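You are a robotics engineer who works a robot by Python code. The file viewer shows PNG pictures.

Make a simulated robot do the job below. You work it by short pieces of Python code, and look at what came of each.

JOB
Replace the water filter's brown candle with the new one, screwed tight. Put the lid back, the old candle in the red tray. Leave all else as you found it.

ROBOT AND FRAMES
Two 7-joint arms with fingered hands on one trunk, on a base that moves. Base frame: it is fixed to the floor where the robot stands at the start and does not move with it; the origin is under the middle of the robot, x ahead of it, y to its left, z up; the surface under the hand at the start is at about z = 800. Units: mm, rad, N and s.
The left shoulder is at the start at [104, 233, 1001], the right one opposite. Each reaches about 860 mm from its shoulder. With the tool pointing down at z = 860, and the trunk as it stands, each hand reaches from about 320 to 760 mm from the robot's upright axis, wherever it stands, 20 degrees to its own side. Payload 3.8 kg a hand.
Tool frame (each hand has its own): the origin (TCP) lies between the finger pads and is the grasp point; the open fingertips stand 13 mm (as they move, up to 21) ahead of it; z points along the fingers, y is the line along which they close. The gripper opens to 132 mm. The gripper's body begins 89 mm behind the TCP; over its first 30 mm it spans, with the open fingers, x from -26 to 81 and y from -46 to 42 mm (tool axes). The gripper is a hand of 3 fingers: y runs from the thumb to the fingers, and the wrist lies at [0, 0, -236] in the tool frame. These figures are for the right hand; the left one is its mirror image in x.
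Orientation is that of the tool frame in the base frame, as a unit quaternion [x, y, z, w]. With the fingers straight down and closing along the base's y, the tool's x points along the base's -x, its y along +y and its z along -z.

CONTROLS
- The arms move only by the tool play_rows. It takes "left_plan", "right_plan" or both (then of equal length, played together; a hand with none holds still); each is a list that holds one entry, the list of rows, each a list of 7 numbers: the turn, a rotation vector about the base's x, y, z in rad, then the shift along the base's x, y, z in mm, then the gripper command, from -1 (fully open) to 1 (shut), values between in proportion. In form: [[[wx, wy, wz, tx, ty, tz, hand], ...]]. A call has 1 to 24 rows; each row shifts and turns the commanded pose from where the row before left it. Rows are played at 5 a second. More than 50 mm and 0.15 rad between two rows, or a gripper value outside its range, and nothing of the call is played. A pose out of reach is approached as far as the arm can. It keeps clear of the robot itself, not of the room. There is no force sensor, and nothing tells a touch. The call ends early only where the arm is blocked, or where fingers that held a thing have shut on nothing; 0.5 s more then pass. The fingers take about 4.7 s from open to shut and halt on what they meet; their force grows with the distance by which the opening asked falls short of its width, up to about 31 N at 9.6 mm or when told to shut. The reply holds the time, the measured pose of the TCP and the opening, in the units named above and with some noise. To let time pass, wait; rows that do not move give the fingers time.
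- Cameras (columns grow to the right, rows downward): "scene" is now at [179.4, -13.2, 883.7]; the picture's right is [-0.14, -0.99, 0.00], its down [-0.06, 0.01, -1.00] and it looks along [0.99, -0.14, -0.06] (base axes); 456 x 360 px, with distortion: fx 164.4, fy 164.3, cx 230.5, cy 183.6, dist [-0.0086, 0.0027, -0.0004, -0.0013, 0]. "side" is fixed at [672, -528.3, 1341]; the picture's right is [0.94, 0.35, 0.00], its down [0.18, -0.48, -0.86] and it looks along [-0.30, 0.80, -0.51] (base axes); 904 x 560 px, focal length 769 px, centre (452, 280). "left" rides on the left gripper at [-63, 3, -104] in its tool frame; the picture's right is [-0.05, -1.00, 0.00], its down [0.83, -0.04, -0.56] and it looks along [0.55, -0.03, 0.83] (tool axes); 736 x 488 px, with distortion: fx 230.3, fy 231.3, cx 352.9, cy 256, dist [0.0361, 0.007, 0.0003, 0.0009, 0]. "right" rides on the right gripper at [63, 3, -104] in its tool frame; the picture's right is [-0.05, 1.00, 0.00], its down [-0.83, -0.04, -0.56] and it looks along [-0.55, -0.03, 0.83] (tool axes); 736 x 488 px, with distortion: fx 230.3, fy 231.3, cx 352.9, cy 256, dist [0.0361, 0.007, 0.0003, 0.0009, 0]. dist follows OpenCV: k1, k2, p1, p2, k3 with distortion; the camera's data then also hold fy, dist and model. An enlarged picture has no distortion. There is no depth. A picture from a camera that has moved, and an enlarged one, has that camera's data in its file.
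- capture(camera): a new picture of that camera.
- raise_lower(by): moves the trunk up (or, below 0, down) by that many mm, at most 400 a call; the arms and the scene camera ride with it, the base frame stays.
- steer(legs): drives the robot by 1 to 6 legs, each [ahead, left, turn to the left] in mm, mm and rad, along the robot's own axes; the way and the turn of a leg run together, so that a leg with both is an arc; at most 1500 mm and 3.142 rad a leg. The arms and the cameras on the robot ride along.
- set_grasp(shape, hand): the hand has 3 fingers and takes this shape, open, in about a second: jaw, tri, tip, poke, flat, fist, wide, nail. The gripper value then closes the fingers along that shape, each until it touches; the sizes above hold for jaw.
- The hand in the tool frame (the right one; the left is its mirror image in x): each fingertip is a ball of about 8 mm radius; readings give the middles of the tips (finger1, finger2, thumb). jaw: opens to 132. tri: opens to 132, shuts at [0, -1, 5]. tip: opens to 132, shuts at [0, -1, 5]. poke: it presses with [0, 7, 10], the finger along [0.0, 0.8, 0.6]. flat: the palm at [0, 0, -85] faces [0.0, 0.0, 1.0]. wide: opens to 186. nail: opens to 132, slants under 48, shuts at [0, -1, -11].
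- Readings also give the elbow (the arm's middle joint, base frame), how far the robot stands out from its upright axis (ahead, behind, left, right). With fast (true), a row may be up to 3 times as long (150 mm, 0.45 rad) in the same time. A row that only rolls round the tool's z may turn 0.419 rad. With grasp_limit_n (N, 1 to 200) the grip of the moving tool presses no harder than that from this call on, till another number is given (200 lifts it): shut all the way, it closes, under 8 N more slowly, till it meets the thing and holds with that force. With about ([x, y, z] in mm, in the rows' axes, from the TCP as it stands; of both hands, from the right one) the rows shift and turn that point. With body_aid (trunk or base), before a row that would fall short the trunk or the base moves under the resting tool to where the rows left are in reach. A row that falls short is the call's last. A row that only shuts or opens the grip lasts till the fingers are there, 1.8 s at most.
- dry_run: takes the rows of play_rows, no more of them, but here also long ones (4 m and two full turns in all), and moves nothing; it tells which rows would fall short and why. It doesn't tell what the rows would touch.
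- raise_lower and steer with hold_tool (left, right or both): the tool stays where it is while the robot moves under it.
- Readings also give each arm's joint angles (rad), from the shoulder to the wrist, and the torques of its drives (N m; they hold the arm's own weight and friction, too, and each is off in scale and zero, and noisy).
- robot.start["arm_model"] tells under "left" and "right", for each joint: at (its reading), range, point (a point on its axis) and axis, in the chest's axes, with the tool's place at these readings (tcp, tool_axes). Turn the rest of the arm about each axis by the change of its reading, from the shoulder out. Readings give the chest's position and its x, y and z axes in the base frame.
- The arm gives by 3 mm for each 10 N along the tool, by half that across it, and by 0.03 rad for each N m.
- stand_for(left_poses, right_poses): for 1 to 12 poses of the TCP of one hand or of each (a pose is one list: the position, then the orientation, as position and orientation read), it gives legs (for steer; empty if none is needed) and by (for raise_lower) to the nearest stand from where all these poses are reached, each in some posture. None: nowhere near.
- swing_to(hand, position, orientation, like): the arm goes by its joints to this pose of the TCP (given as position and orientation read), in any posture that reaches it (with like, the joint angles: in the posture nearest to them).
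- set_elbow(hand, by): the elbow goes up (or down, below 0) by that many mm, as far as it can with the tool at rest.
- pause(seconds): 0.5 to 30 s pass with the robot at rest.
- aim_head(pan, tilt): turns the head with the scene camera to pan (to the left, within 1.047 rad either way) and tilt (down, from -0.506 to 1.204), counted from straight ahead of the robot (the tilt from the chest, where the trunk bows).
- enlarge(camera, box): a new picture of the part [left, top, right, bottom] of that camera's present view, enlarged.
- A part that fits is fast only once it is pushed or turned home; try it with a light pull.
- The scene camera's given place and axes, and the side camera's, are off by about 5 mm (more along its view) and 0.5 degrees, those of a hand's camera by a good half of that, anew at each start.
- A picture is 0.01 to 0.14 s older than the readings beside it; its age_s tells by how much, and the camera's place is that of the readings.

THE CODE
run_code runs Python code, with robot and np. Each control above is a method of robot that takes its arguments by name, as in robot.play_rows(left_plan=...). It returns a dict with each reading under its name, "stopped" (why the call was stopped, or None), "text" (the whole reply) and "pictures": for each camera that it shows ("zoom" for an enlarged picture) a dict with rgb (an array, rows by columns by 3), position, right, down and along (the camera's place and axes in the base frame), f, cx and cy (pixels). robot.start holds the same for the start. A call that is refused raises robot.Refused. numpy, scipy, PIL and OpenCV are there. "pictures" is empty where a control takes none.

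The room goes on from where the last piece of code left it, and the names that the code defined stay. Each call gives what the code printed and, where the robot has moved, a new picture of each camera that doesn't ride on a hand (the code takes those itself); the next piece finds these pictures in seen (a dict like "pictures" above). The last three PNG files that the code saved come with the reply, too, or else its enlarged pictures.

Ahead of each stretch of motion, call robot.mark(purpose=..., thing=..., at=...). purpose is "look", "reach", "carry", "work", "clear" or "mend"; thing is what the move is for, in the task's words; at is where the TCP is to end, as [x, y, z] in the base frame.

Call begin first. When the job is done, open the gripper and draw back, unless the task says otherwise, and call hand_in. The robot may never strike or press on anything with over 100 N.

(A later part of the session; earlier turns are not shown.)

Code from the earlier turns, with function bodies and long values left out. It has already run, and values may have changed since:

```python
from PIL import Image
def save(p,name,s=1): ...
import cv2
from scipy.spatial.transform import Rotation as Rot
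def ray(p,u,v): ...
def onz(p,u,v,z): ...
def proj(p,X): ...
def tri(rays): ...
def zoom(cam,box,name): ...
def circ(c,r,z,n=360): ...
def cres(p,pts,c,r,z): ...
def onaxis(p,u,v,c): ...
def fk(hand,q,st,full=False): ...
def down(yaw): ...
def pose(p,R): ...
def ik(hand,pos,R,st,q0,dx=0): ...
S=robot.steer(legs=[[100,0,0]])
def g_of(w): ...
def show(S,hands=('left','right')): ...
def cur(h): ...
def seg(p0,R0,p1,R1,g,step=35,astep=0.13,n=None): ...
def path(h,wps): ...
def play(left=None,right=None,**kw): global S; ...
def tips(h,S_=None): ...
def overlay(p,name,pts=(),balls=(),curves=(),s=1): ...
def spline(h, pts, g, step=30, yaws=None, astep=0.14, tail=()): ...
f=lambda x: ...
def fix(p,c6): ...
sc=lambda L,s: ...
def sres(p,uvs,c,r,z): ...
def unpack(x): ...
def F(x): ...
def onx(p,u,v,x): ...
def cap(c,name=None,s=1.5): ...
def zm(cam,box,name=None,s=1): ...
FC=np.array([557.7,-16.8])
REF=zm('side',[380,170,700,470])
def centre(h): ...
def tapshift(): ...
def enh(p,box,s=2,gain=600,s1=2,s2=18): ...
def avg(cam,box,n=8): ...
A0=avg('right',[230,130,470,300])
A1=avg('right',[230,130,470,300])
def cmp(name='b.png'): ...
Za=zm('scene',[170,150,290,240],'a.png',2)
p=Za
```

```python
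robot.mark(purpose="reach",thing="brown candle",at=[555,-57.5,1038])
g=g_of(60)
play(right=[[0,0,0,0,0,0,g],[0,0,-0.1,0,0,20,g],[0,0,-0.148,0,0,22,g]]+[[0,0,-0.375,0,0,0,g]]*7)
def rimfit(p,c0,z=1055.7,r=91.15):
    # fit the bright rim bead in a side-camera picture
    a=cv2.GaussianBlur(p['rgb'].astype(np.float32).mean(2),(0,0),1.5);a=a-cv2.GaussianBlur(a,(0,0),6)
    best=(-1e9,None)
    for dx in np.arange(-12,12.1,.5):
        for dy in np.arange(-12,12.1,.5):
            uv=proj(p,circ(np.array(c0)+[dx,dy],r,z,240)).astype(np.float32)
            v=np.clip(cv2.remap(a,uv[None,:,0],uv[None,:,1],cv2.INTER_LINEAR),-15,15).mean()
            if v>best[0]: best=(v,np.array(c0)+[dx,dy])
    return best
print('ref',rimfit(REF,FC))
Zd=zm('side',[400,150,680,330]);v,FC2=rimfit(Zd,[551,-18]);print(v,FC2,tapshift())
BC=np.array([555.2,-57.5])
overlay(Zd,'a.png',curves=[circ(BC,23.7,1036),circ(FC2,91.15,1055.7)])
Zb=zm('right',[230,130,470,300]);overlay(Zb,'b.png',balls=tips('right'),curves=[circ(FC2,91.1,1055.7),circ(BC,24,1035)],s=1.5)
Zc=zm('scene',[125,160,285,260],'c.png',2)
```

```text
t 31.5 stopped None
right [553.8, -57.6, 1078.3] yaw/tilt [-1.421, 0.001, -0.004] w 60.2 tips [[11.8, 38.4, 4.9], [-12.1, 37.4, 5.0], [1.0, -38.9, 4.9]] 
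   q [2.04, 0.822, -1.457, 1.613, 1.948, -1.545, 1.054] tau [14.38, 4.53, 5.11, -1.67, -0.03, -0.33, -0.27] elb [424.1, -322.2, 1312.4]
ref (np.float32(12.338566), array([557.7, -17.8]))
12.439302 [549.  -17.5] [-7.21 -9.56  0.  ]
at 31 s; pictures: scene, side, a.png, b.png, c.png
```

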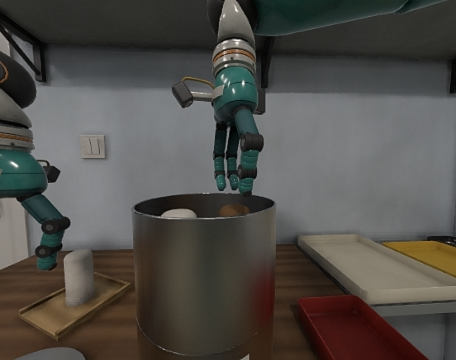

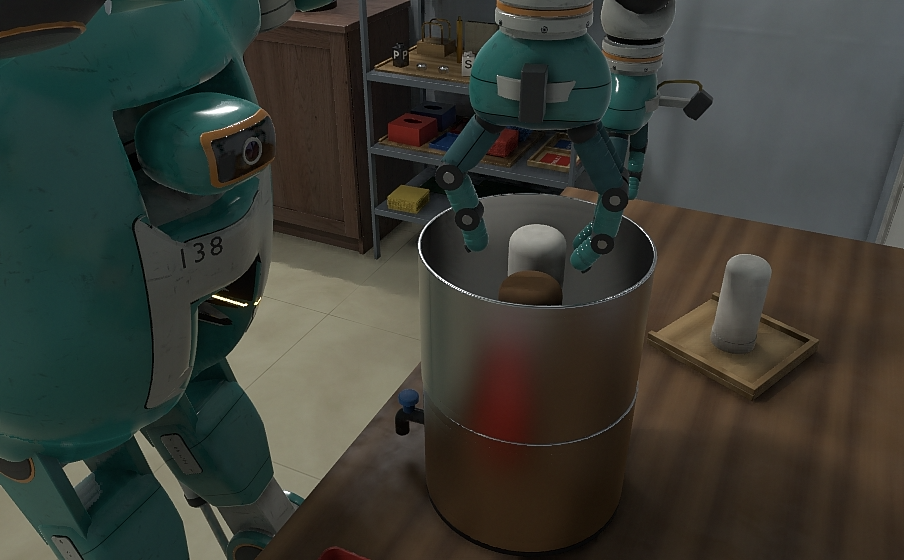

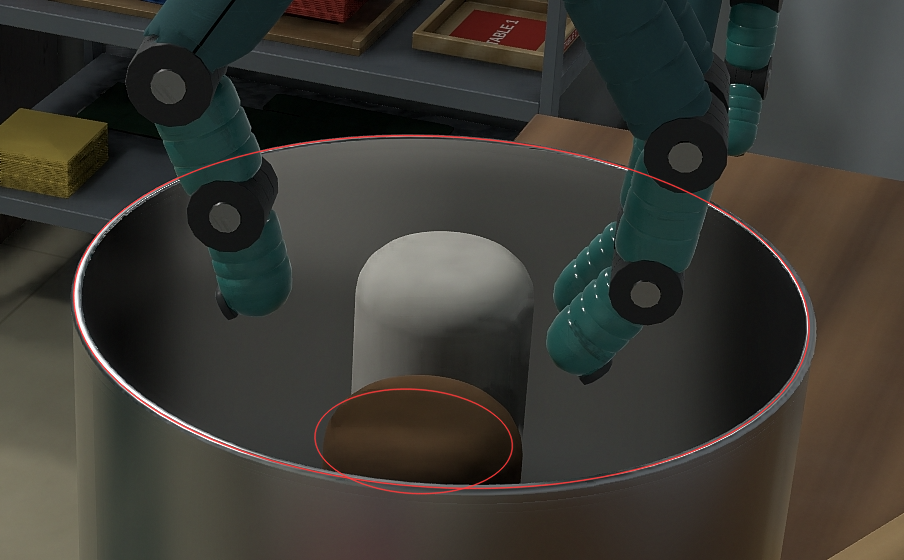

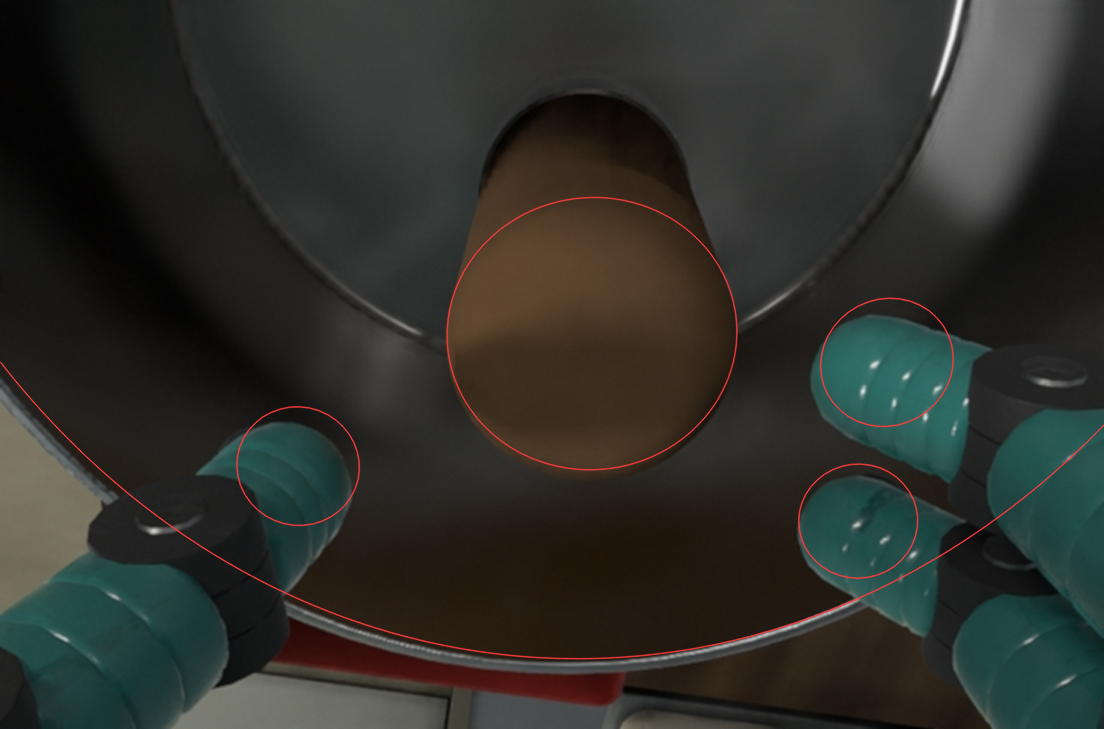

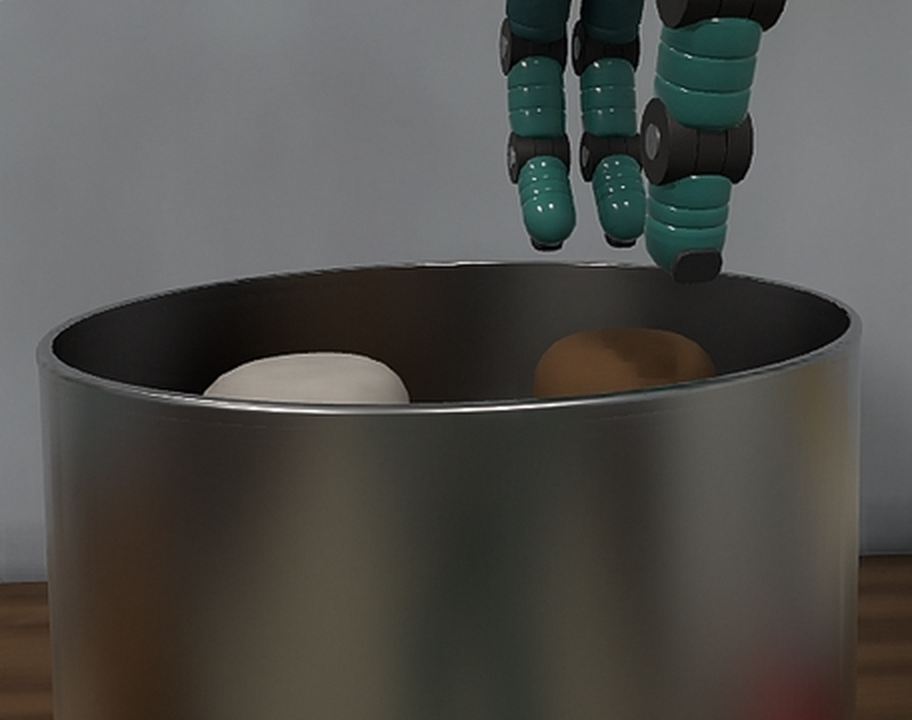

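```python
play(right=path('right',[([557,-58,1038.8],None,g_of(60),14)])+[[0,0,0,0,0,0,1.0]])
c,r=centre('right');print(c,r)
Zb=zm('right',[230,130,470,300],'b.png',1)
if 38<S['right_width']<45:
    robot.mark(purpose="work",thing="brown candle",at=[556,-58,1041])
    ab=np.clip(c-cur('right')[0][:2],-2,2);print(ab)
    play(right=[[0,0,0.148,0,0,0.085,1.0]]*9,about=[float(ab[0]),float(ab[1]),0.])
    print(tapshift(),centre('right'))
    Za=zm('scene',[170,150,290,240],'a.png',2)
    cmp('c.png')
```

```text
t 34.1 stopped None
right [557.1, -58.3, 1039.2] yaw/tilt [-1.418, -0.0, -0.006] w 39.7 tips [[12.4, 27.4, 5.2], [-12.2, 25.9, 4.9], [-0.5, -28.0, 3.6]] 
   q [1.991, 0.812, -1.501, 1.644, 1.901, -1.47, 1.063] tau [14.57, 5.52, 5.25, -1.49, -0.4, -0.02, -0.3] elb [429.8, -325.2, 1296.1]
[557.53 -56.56] 28.77571157449383
[0.43 1.74]
t 36.3 stopped None
right [558.0, -56.9, 1039.1] yaw/tilt [-0.08, -0.004, -0.002] w 39.4 tips [[12.1, 26.0, 5.4], [-12.0, 25.2, 4.1], [-0.5, -28.0, 3.6]] 
   q [1.897, 0.796, -1.375, 1.635, 1.824, -1.552, -0.253] tau [13.66, 4.32, 5.5, -1.81, -0.75, 0.26, -0.33] elb [433.9, -329.1, 1271.3]
[-7.24 -9.62  0.  ] (array([557.14, -56.69]), np.float64(28.177166662699907))
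at 36 s; pictures: scene, side, b.png, a.png, c.png
```

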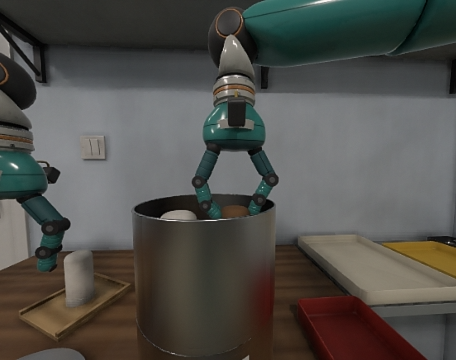

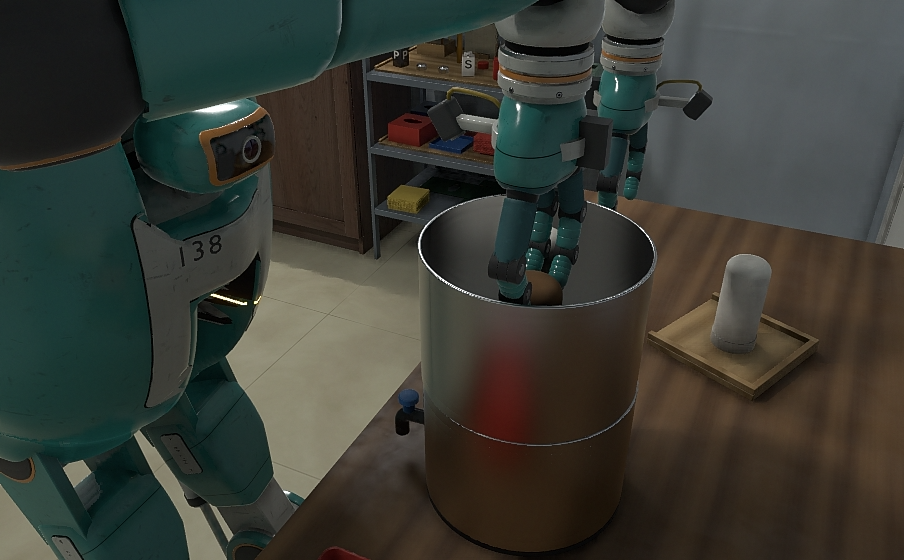

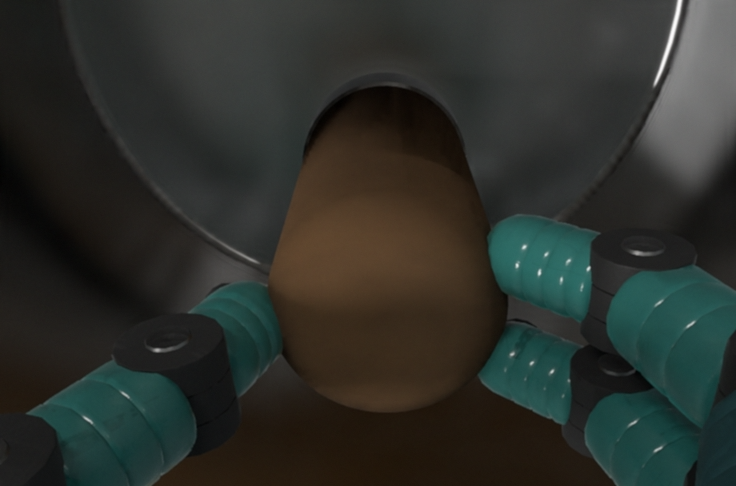

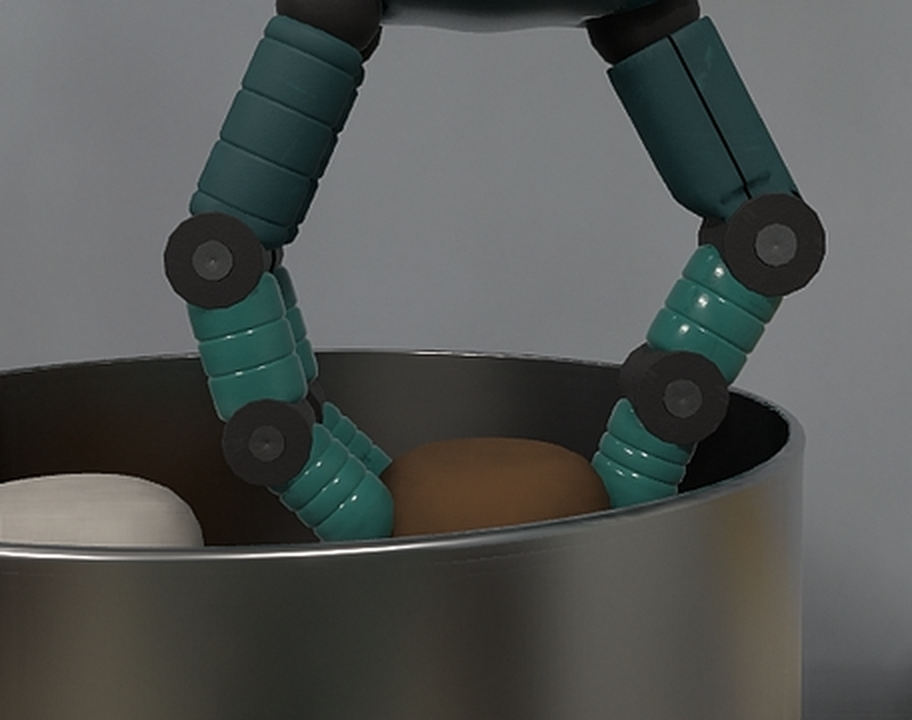

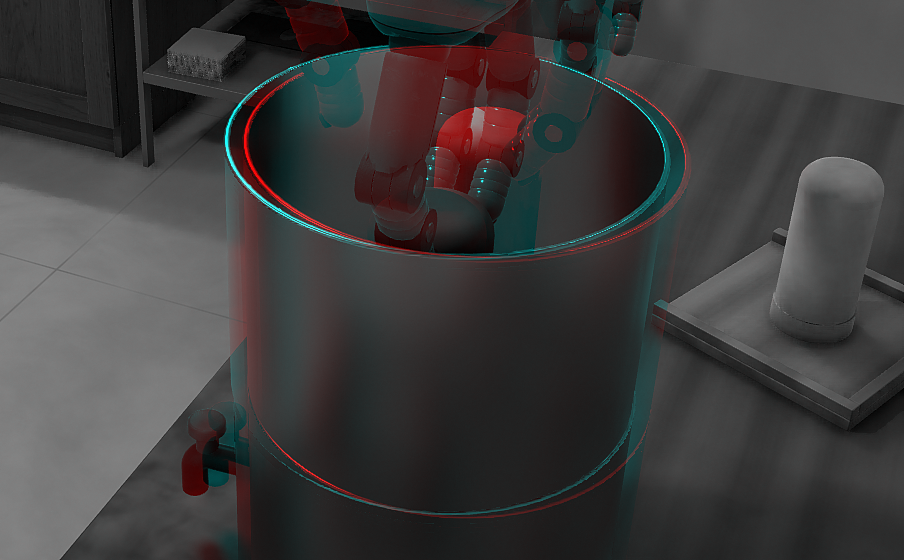

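```python
ab=Rot.from_euler('z',1.33).apply([0.3,1.0,0])
play(right=[[0,0,0.148,0,0,0.1,1.0]]*13,about=[float(ab[0]),float(ab[1]),0.])
print(tapshift(),centre('right'))
Za=zm('scene',[125,160,285,260],'a.png',2)
B0=zm('side',[380,170,700,470]);H0=zm('right',[230,130,470,300])
play(right=[[0,0,0,0,0,2.5,1.0]]*2)
B1=zm('side',[380,170,700,470]);H1=zm('right',[230,130,470,300])
def cmp2(a,b,name,s=1.5):
    im=Image.fromarray(np.dstack([a['rgb'].mean(2),b['rgb'].mean(2),b['rgb'].mean(2)]).astype(np.uint8));im.resize((int(im.width*s),int(im.height*s))).save(name)
cmp2(B0,B1,'b.png');cmp2(H0,H1,'c.png',1)
```

```text
t 39.3 stopped None
right [556.6, -55.2, 1040.3] yaw/tilt [1.845, 0.004, -0.002] w 39.4 tips [[11.7, 26.8, 5.1], [-11.6, 26.6, 4.0], [-0.5, -28.0, 3.6]] 
   q [1.815, 0.77, -1.248, 1.627, 1.759, -1.644, -2.159] tau [14.28, 3.92, 6.1, -0.53, -0.2, 0.31, -0.35] elb [440.5, -327.6, 1249.9]
[-7.26 -9.62  0.  ] (array([556.1 , -55.64]), np.float64(28.598102250200366))
t 40.1 stopped None
right [558.3, -54.5, 1043.3] yaw/tilt [1.842, 0.004, 0.001] w 38.4 tips [[11.5, 25.7, 5.2], [-12.0, 25.3, 5.0], [0.1, -27.3, 2.7]] 
   q [1.82, 0.768, -1.244, 1.621, 1.763, -1.649, -2.157] tau [18.58, 5.98, 8.46, -1.11, -0.2, -0.33, -0.21] elb [439.9, -323.1, 1250.2]
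at 40 s; pictures: scene, side, a.png, b.png, c.png
```

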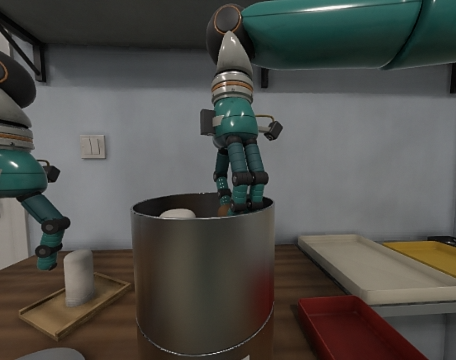

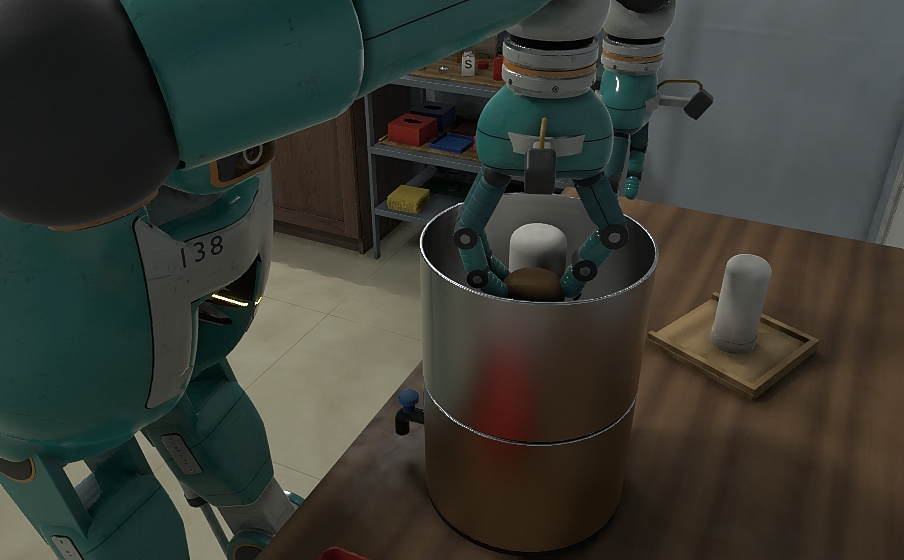

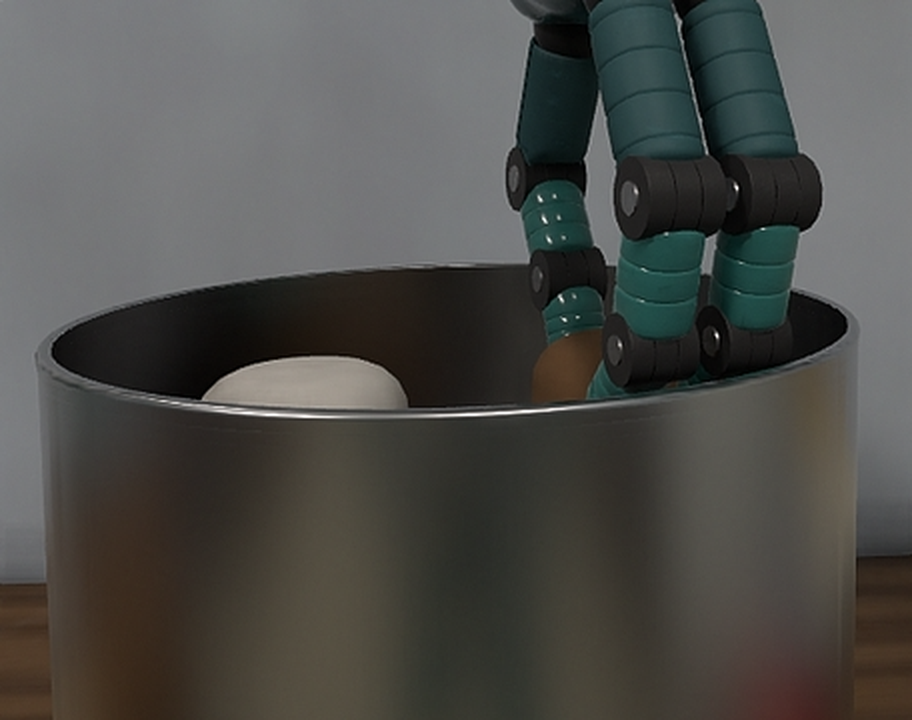

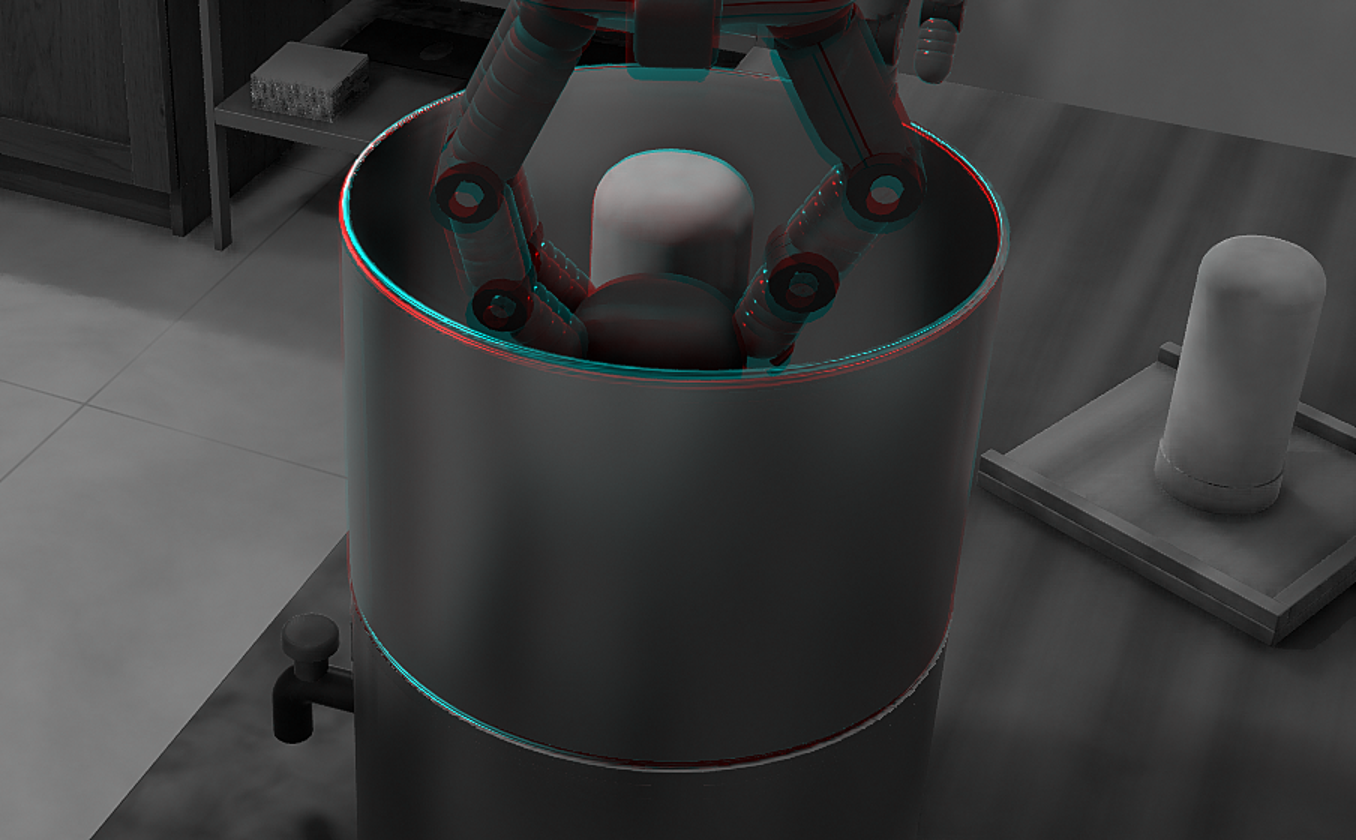

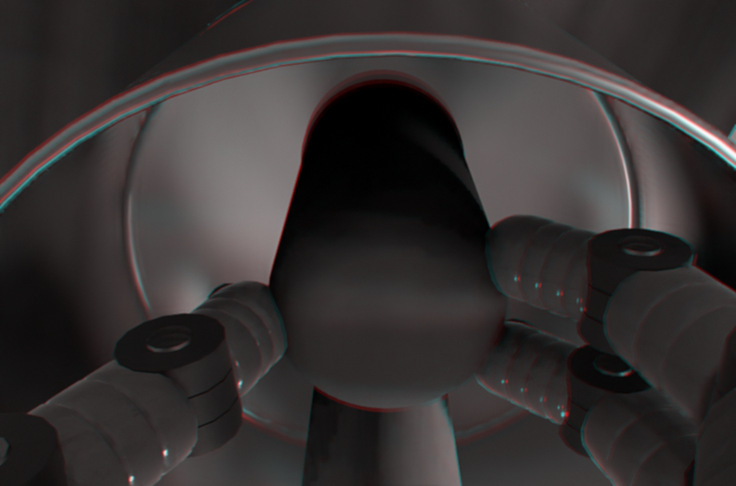

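```python
robot.mark(purpose="reach",thing="brown candle",at=[557,-58,1039])
g=g_of(58)
play(right=[[0,0,-0.1,-0.5,-1.5,-4,1.0],[0,0,0,0,0,0,g],[0,0,-0.148,0,0,18,g],[0,0,-0.148,0,0,18,g]]+[[0,0,-0.365,0,0,0,g]]*8)
Zd=zm('side',[400,150,680,330]);v,FC2=rimfit(Zd,[551,-18]);print(v,FC2,tapshift())
BC=np.array([556.5,-57.5])
overlay(Zd,'a.png',curves=[circ(BC,23.7,1038),circ(FC2,91.15,1055.7)])
Zb=zm('right',[230,130,470,300]);overlay(Zb,'b.png',balls=tips('right'),curves=[circ(FC2,91.1,1055.7),circ(BC,24,1037)],s=1)
Zc=zm('scene',[125,160,285,260],'c.png',2)
```

```text
t 43.7 stopped None
right [557.9, -56.0, 1077.2] yaw/tilt [-1.479, 0.003, -0.003] w 58.5 tips [[12.7, 36.4, 5.4], [-12.0, 35.6, 4.6], [-0.8, -38.8, 3.9]] 
   q [2.087, 0.819, -1.534, 1.595, 1.991, -1.497, 1.079] tau [13.94, 4.41, 5.38, -1.65, -0.04, -0.31, -0.34] elb [419.2, -319.7, 1323.9]
12.209534 [550.5 -17. ] [-7.23 -9.56  0.  ]
at 44 s; pictures: scene, side, a.png, b.png, c.png
```

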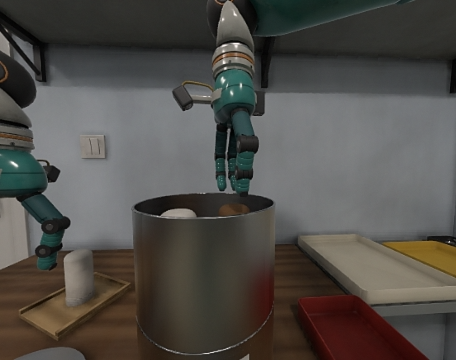

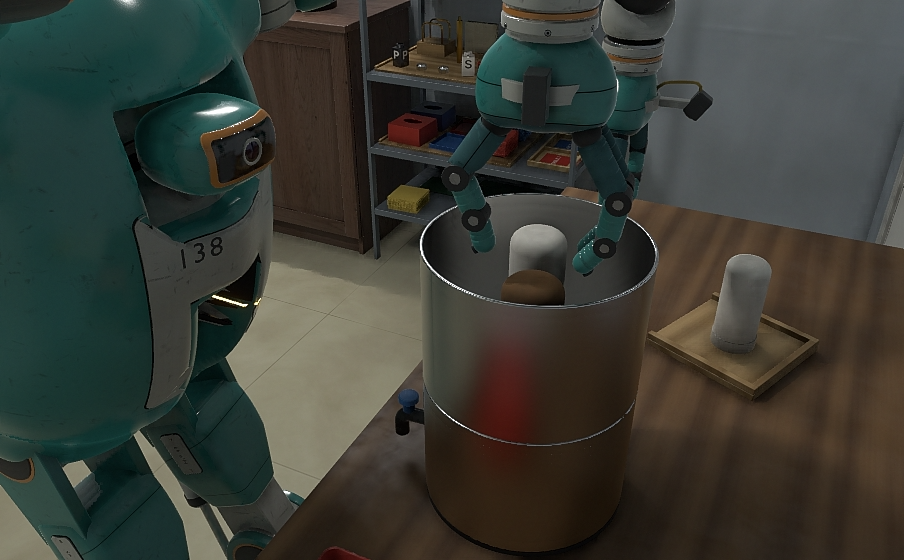

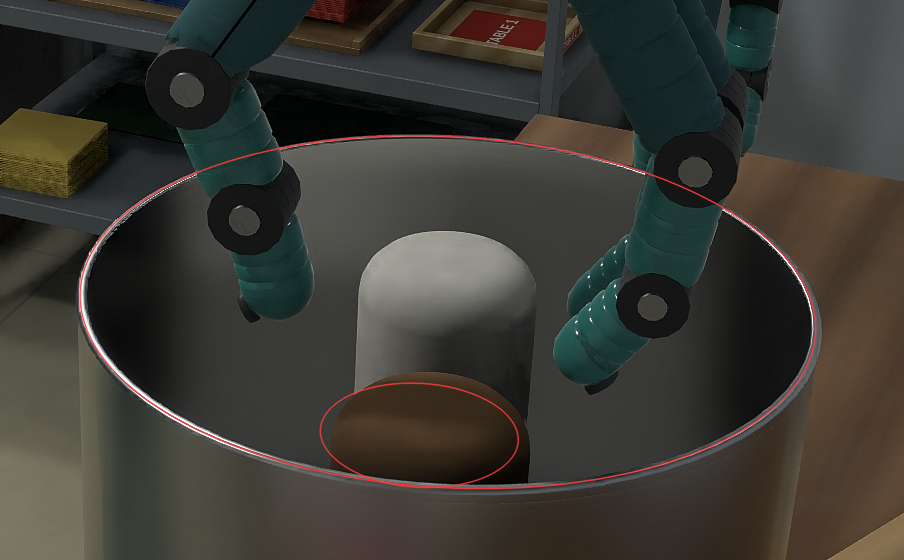

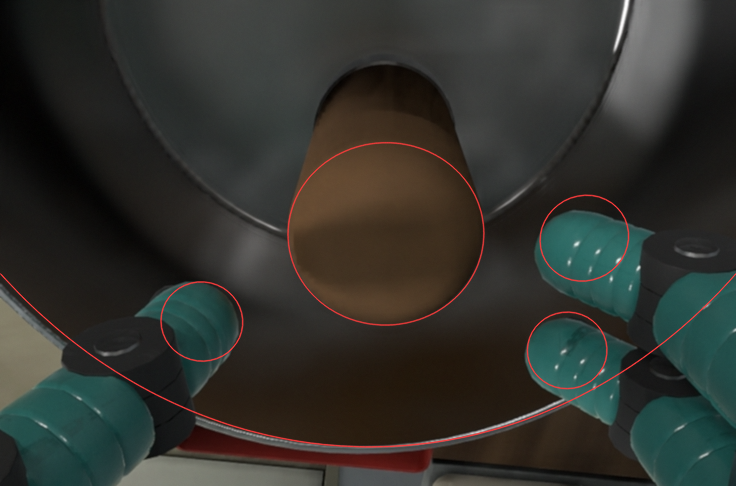

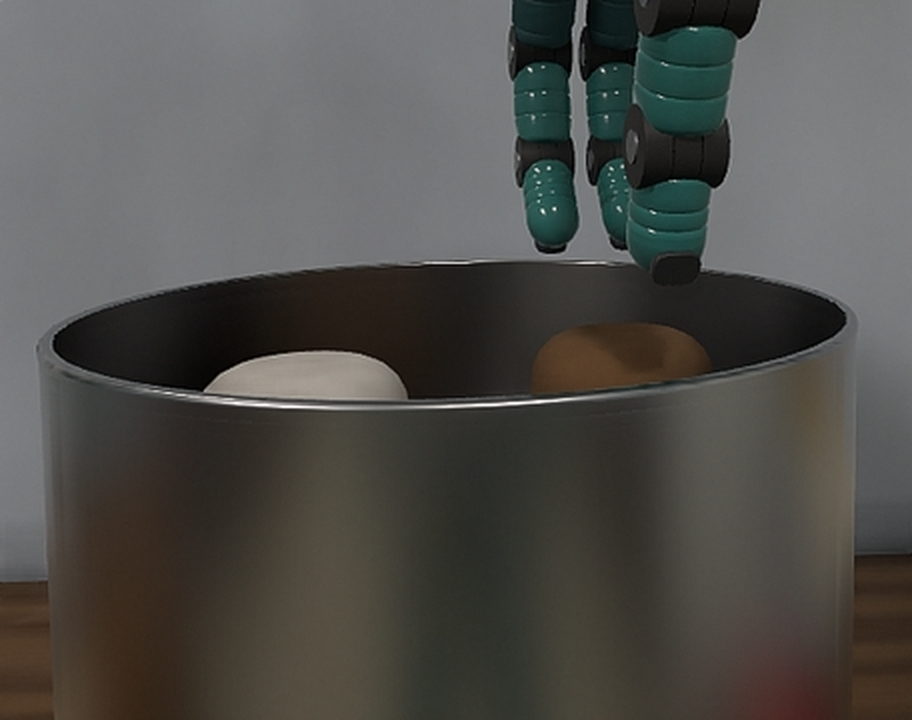

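```python
play(right=path('right',[([557.5,-57,1037.5],None,g_of(58),14)])+[[0,0,0,0,0,0,1.0]])
print(centre('right'))
if 38<S['right_width']<45:
    robot.mark(purpose="work",thing="brown candle",at=[557.5,-57,1043])
    play(right=[[0,0,0.148,0,0,0.075,1.0]]*22)
    print(tapshift(),centre('right'))
    B0=zm('side',[380,170,700,470]);H0=zm('right',[230,130,470,300])
    if not S['stopped']:
        play(right=[[0,0,0,0,0,2.5,1.0]]*2)
    B1=zm('side',[380,170,700,470]);H1=zm('right',[230,130,470,300])
    cmp2(B0,B1,'b.png');cmp2(H0,H1,'c.png',1)
```

```text
t 46.2 stopped None
right [557.2, -55.7, 1036.2] yaw/tilt [-1.473, 0.006, -0.003] w 41.3 tips [[12.6, 28.3, 5.3], [-12.6, 28.3, 4.9], [1.0, -27.6, 2.7]] 
   q [2.023, 0.81, -1.553, 1.641, 1.93, -1.433, 1.105] tau [14.45, 4.79, 5.46, -1.46, -0.13, -0.27, -0.28] elb [422.3, -322.4, 1305.3]
(array([558.93, -55.55]), np.float64(29.371111003116244))
t 51.0 stopped None
right [557.9, -55.8, 1037.3] yaw/tilt [1.785, -0.001, 0.002] w 41.2 tips [[12.6, 28.3, 5.3], [-12.6, 28.3, 4.9], [1.0, -27.6, 2.7]] 
   q [1.829, 0.784, -1.274, 1.641, 1.77, -1.616, -2.101] tau [16.83, 6.51, 7.5, -1.26, -0.2, -0.85, -0.29] elb [435.5, -329.8, 1253.5]
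[ -7.61 -10.45   0.  ] (array([556.18, -56.17]), np.float64(29.3763138863531))
t 51.6 stopped None
right [557.8, -54.2, 1040.8] yaw/tilt [1.785, -0.001, 0.002] w 40.9 tips [[12.6, 28.3, 5.3], [-12.0, 26.8, 5.3], [1.0, -27.6, 2.7]] 
   q [1.834, 0.785, -1.271, 1.642, 1.772, -1.62, -2.096] tau [19.62, 8.23, 8.99, -0.98, -0.16, -1.18, -0.24] elb [436.4, -327.7, 1257.3]
at 52 s; pictures: scene, side, b.png, c.png
```

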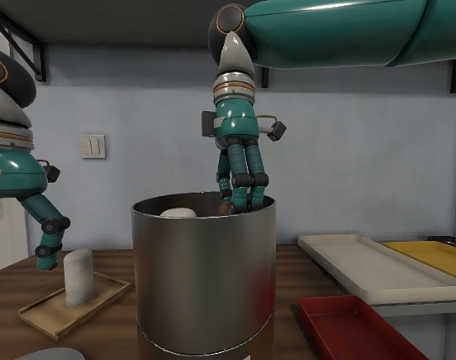

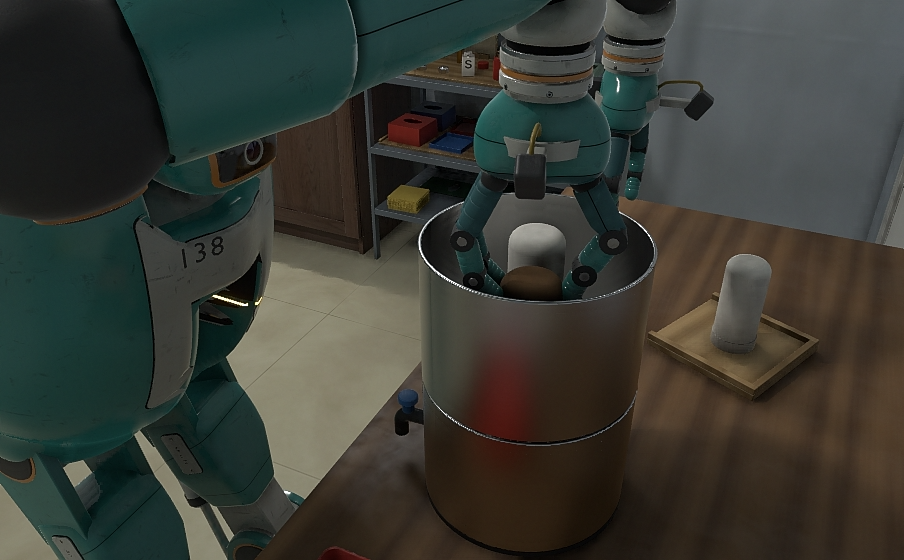

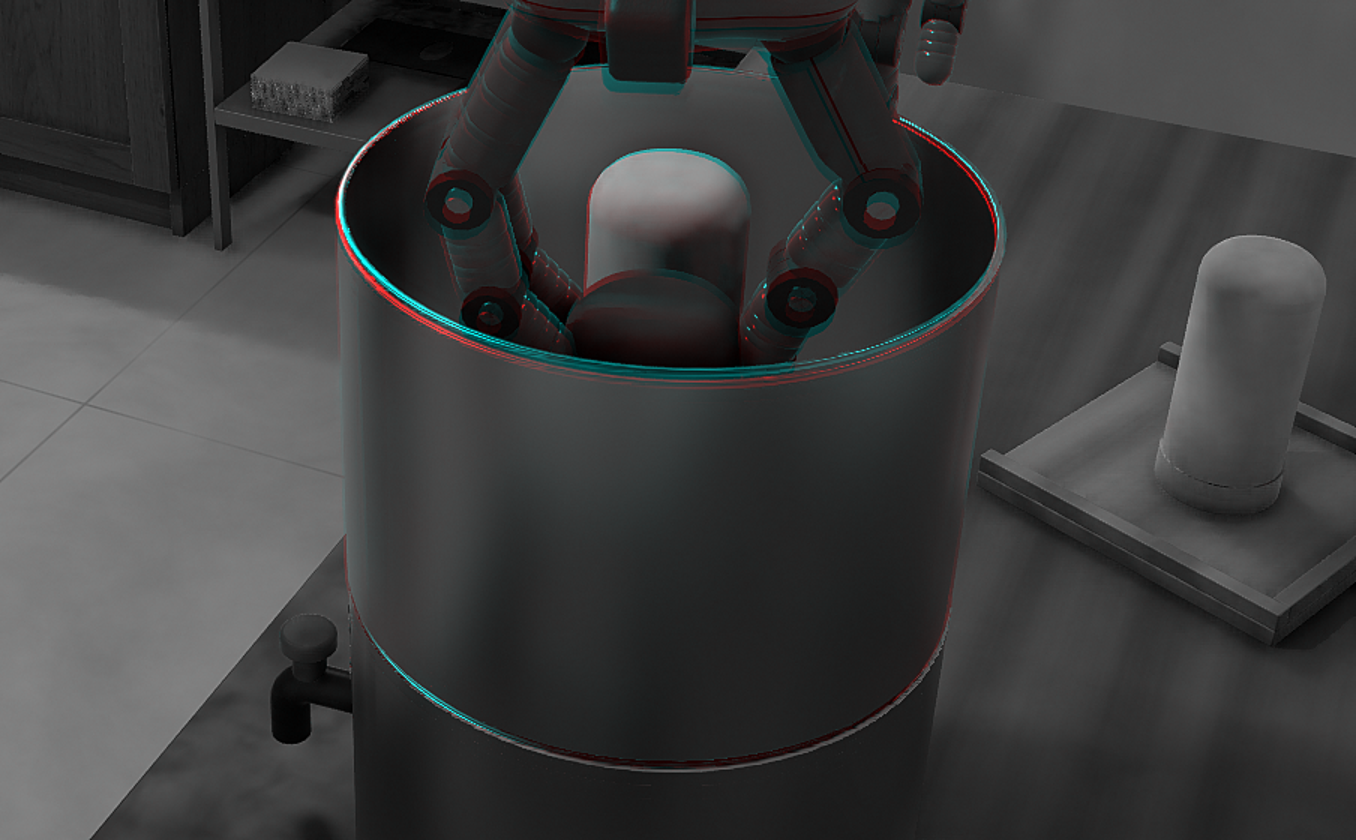

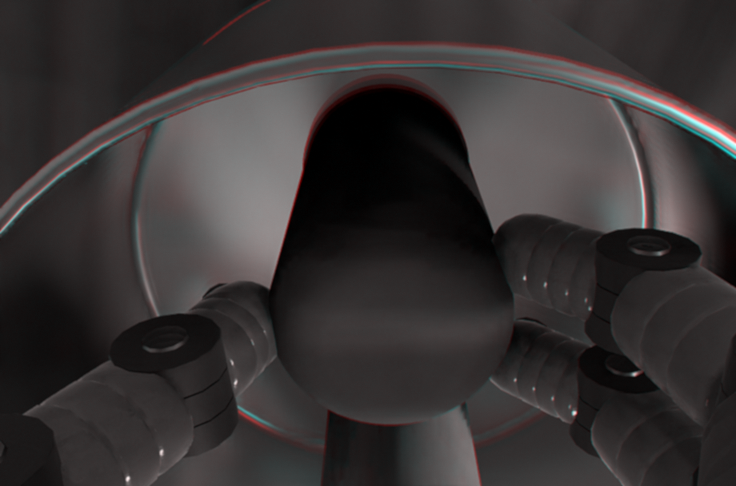

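```python
Zc3=Zc;Zd3=Zd
robot.mark(purpose="reach",thing="brown candle",at=[557,-57,1039])
g=g_of(58)
play(right=[[0,0,0,0,-0.5,-5,1.0],[0,0,0,0,0,0,g],[0,0,-0.148,0,0,18,g],[0,0,-0.148,0,0,20,g]]+[[0,0,-0.37,0,0,0,g]]*8)
Zd=zm('side',[400,150,680,330]);v,FC2=rimfit(Zd,[551,-18]);print(v,FC2,tapshift())
overlay(Zd,'a.png',curves=[circ(BC,23.7,1038),circ(FC2,91.15,1055.7)])
Zb=zm('right',[230,130,470,300]);overlay(Zb,'b.png',balls=tips('right'),curves=[circ(FC2,91.1,1055.7),circ(BC,24,1037)],s=1)
Zc=zm('scene',[125,160,285,260],'c.png',2)
```

```text
t 55.3 stopped None
right [557.8, -57.3, 1076.8] yaw/tilt [-1.476, -0.002, -0.004] w 57.3 tips [[11.9, 37.4, 5.1], [-12.2, 35.7, 5.1], [-0.1, -38.5, 3.6]] 
   q [2.114, 0.822, -1.574, 1.599, 2.014, -1.471, 1.065] tau [13.72, 4.78, 4.77, -1.53, -0.19, -0.18, -0.23] elb [415.4, -320.4, 1329.8]
12.312486 [549. -18.] [ -7.86 -10.01   0.  ]
at 55 s; pictures: scene, side, a.png, b.png, c.png
```

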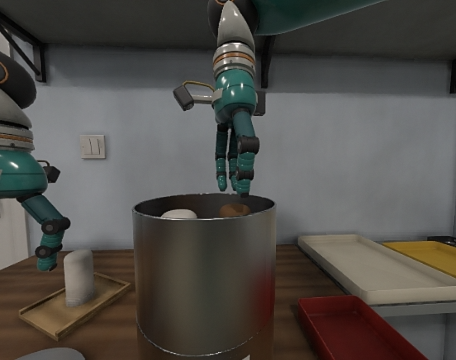

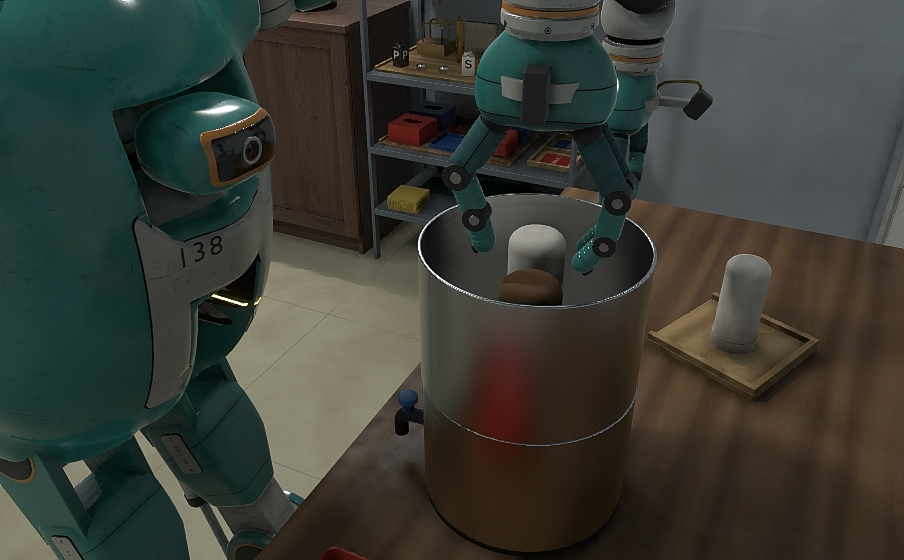

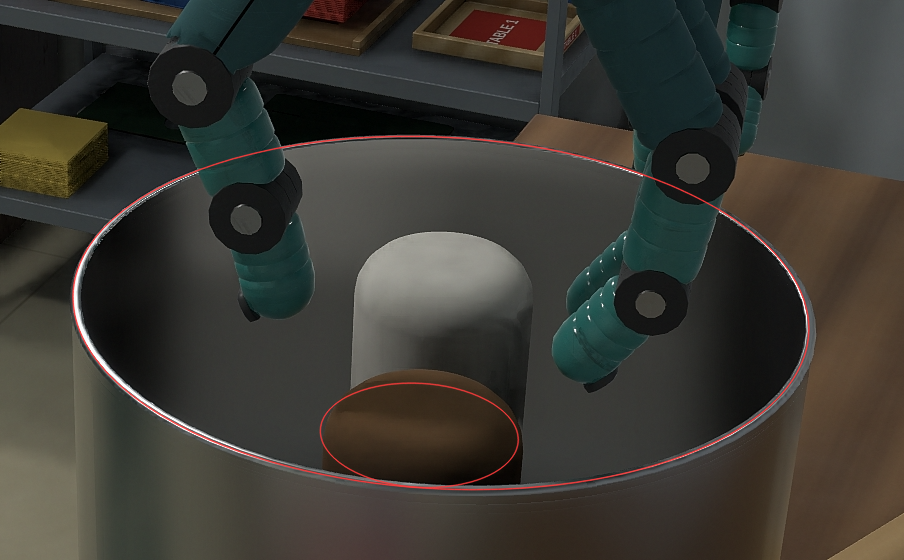

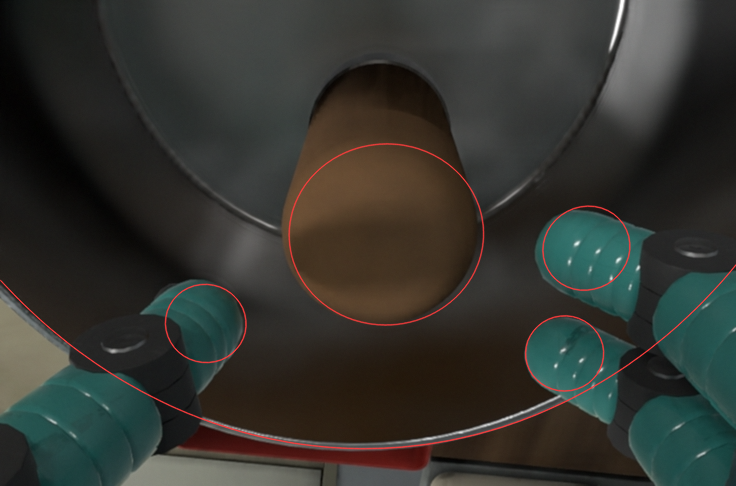

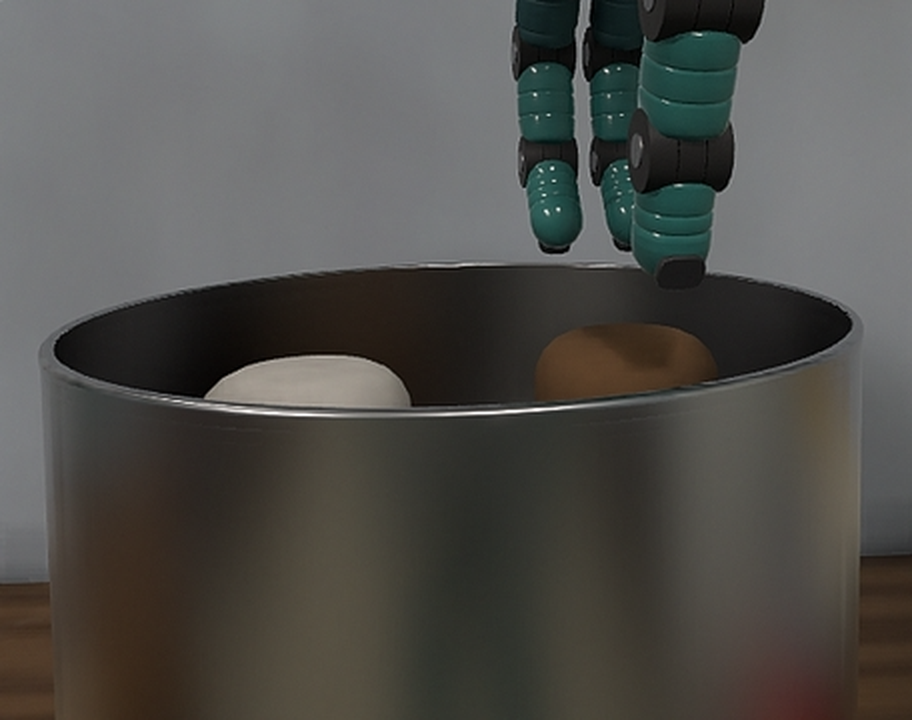

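```python
play(right=path('right',[([555.8,-57.3,1039.0],None,g_of(58),14)])+[[0,0,0,0,0,0,1.0]])
print(centre('right'))
if 38<S['right_width']<45:
    robot.mark(purpose="work",thing="brown candle",at=[556,-57,1044])
    B0=zm('side',[380,170,700,470])
    play(right=[[0,0,0.148,0,0,0.06,1.0]]*22+[[0,0,0,0,0,2.2,1.0]]*2)
    print(tapshift(),centre('right'))
    B1=zm('side',[380,170,700,470]);H1=zm('right',[230,130,470,300],'c.png')
    cmp2(B0,B1,'b.png')
```

```text
t 57.6 stopped None
right [555.1, -55.8, 1042.1] yaw/tilt [-1.472, -0.0, -0.006] w 38.5 tips [[12.0, 28.6, 4.8], [-12.4, 27.5, 5.0], [0.0, -26.2, 3.2]] 
   q [2.077, 0.815, -1.614, 1.651, 1.972, -1.395, 1.093] tau [14.34, 5.35, 4.82, -1.5, -0.2, -0.11, -0.21] elb [420.3, -317.8, 1317.4]
(array([557.3 , -54.64]), np.float64(28.519383491364785))
t 62.7 stopped None
right [556.0, -58.3, 1042.7] yaw/tilt [1.783, 0.002, 0.001] w 37.6 tips [[12.0, 27.9, 5.6], [-11.6, 27.7, 5.5], [0.2, -27.5, 4.1]] 
   q [1.866, 0.796, -1.307, 1.642, 1.798, -1.599, -2.103] tau [17.11, 5.18, 7.67, -0.48, 0.69, -0.85, -0.35] elb [438.3, -326.9, 1265.5]
[ -7.88 -10.02   0.  ] (array([554.7, -59. ]), np.float64(28.910729041929244))
at 63 s; pictures: scene, side, c.png, b.png
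```

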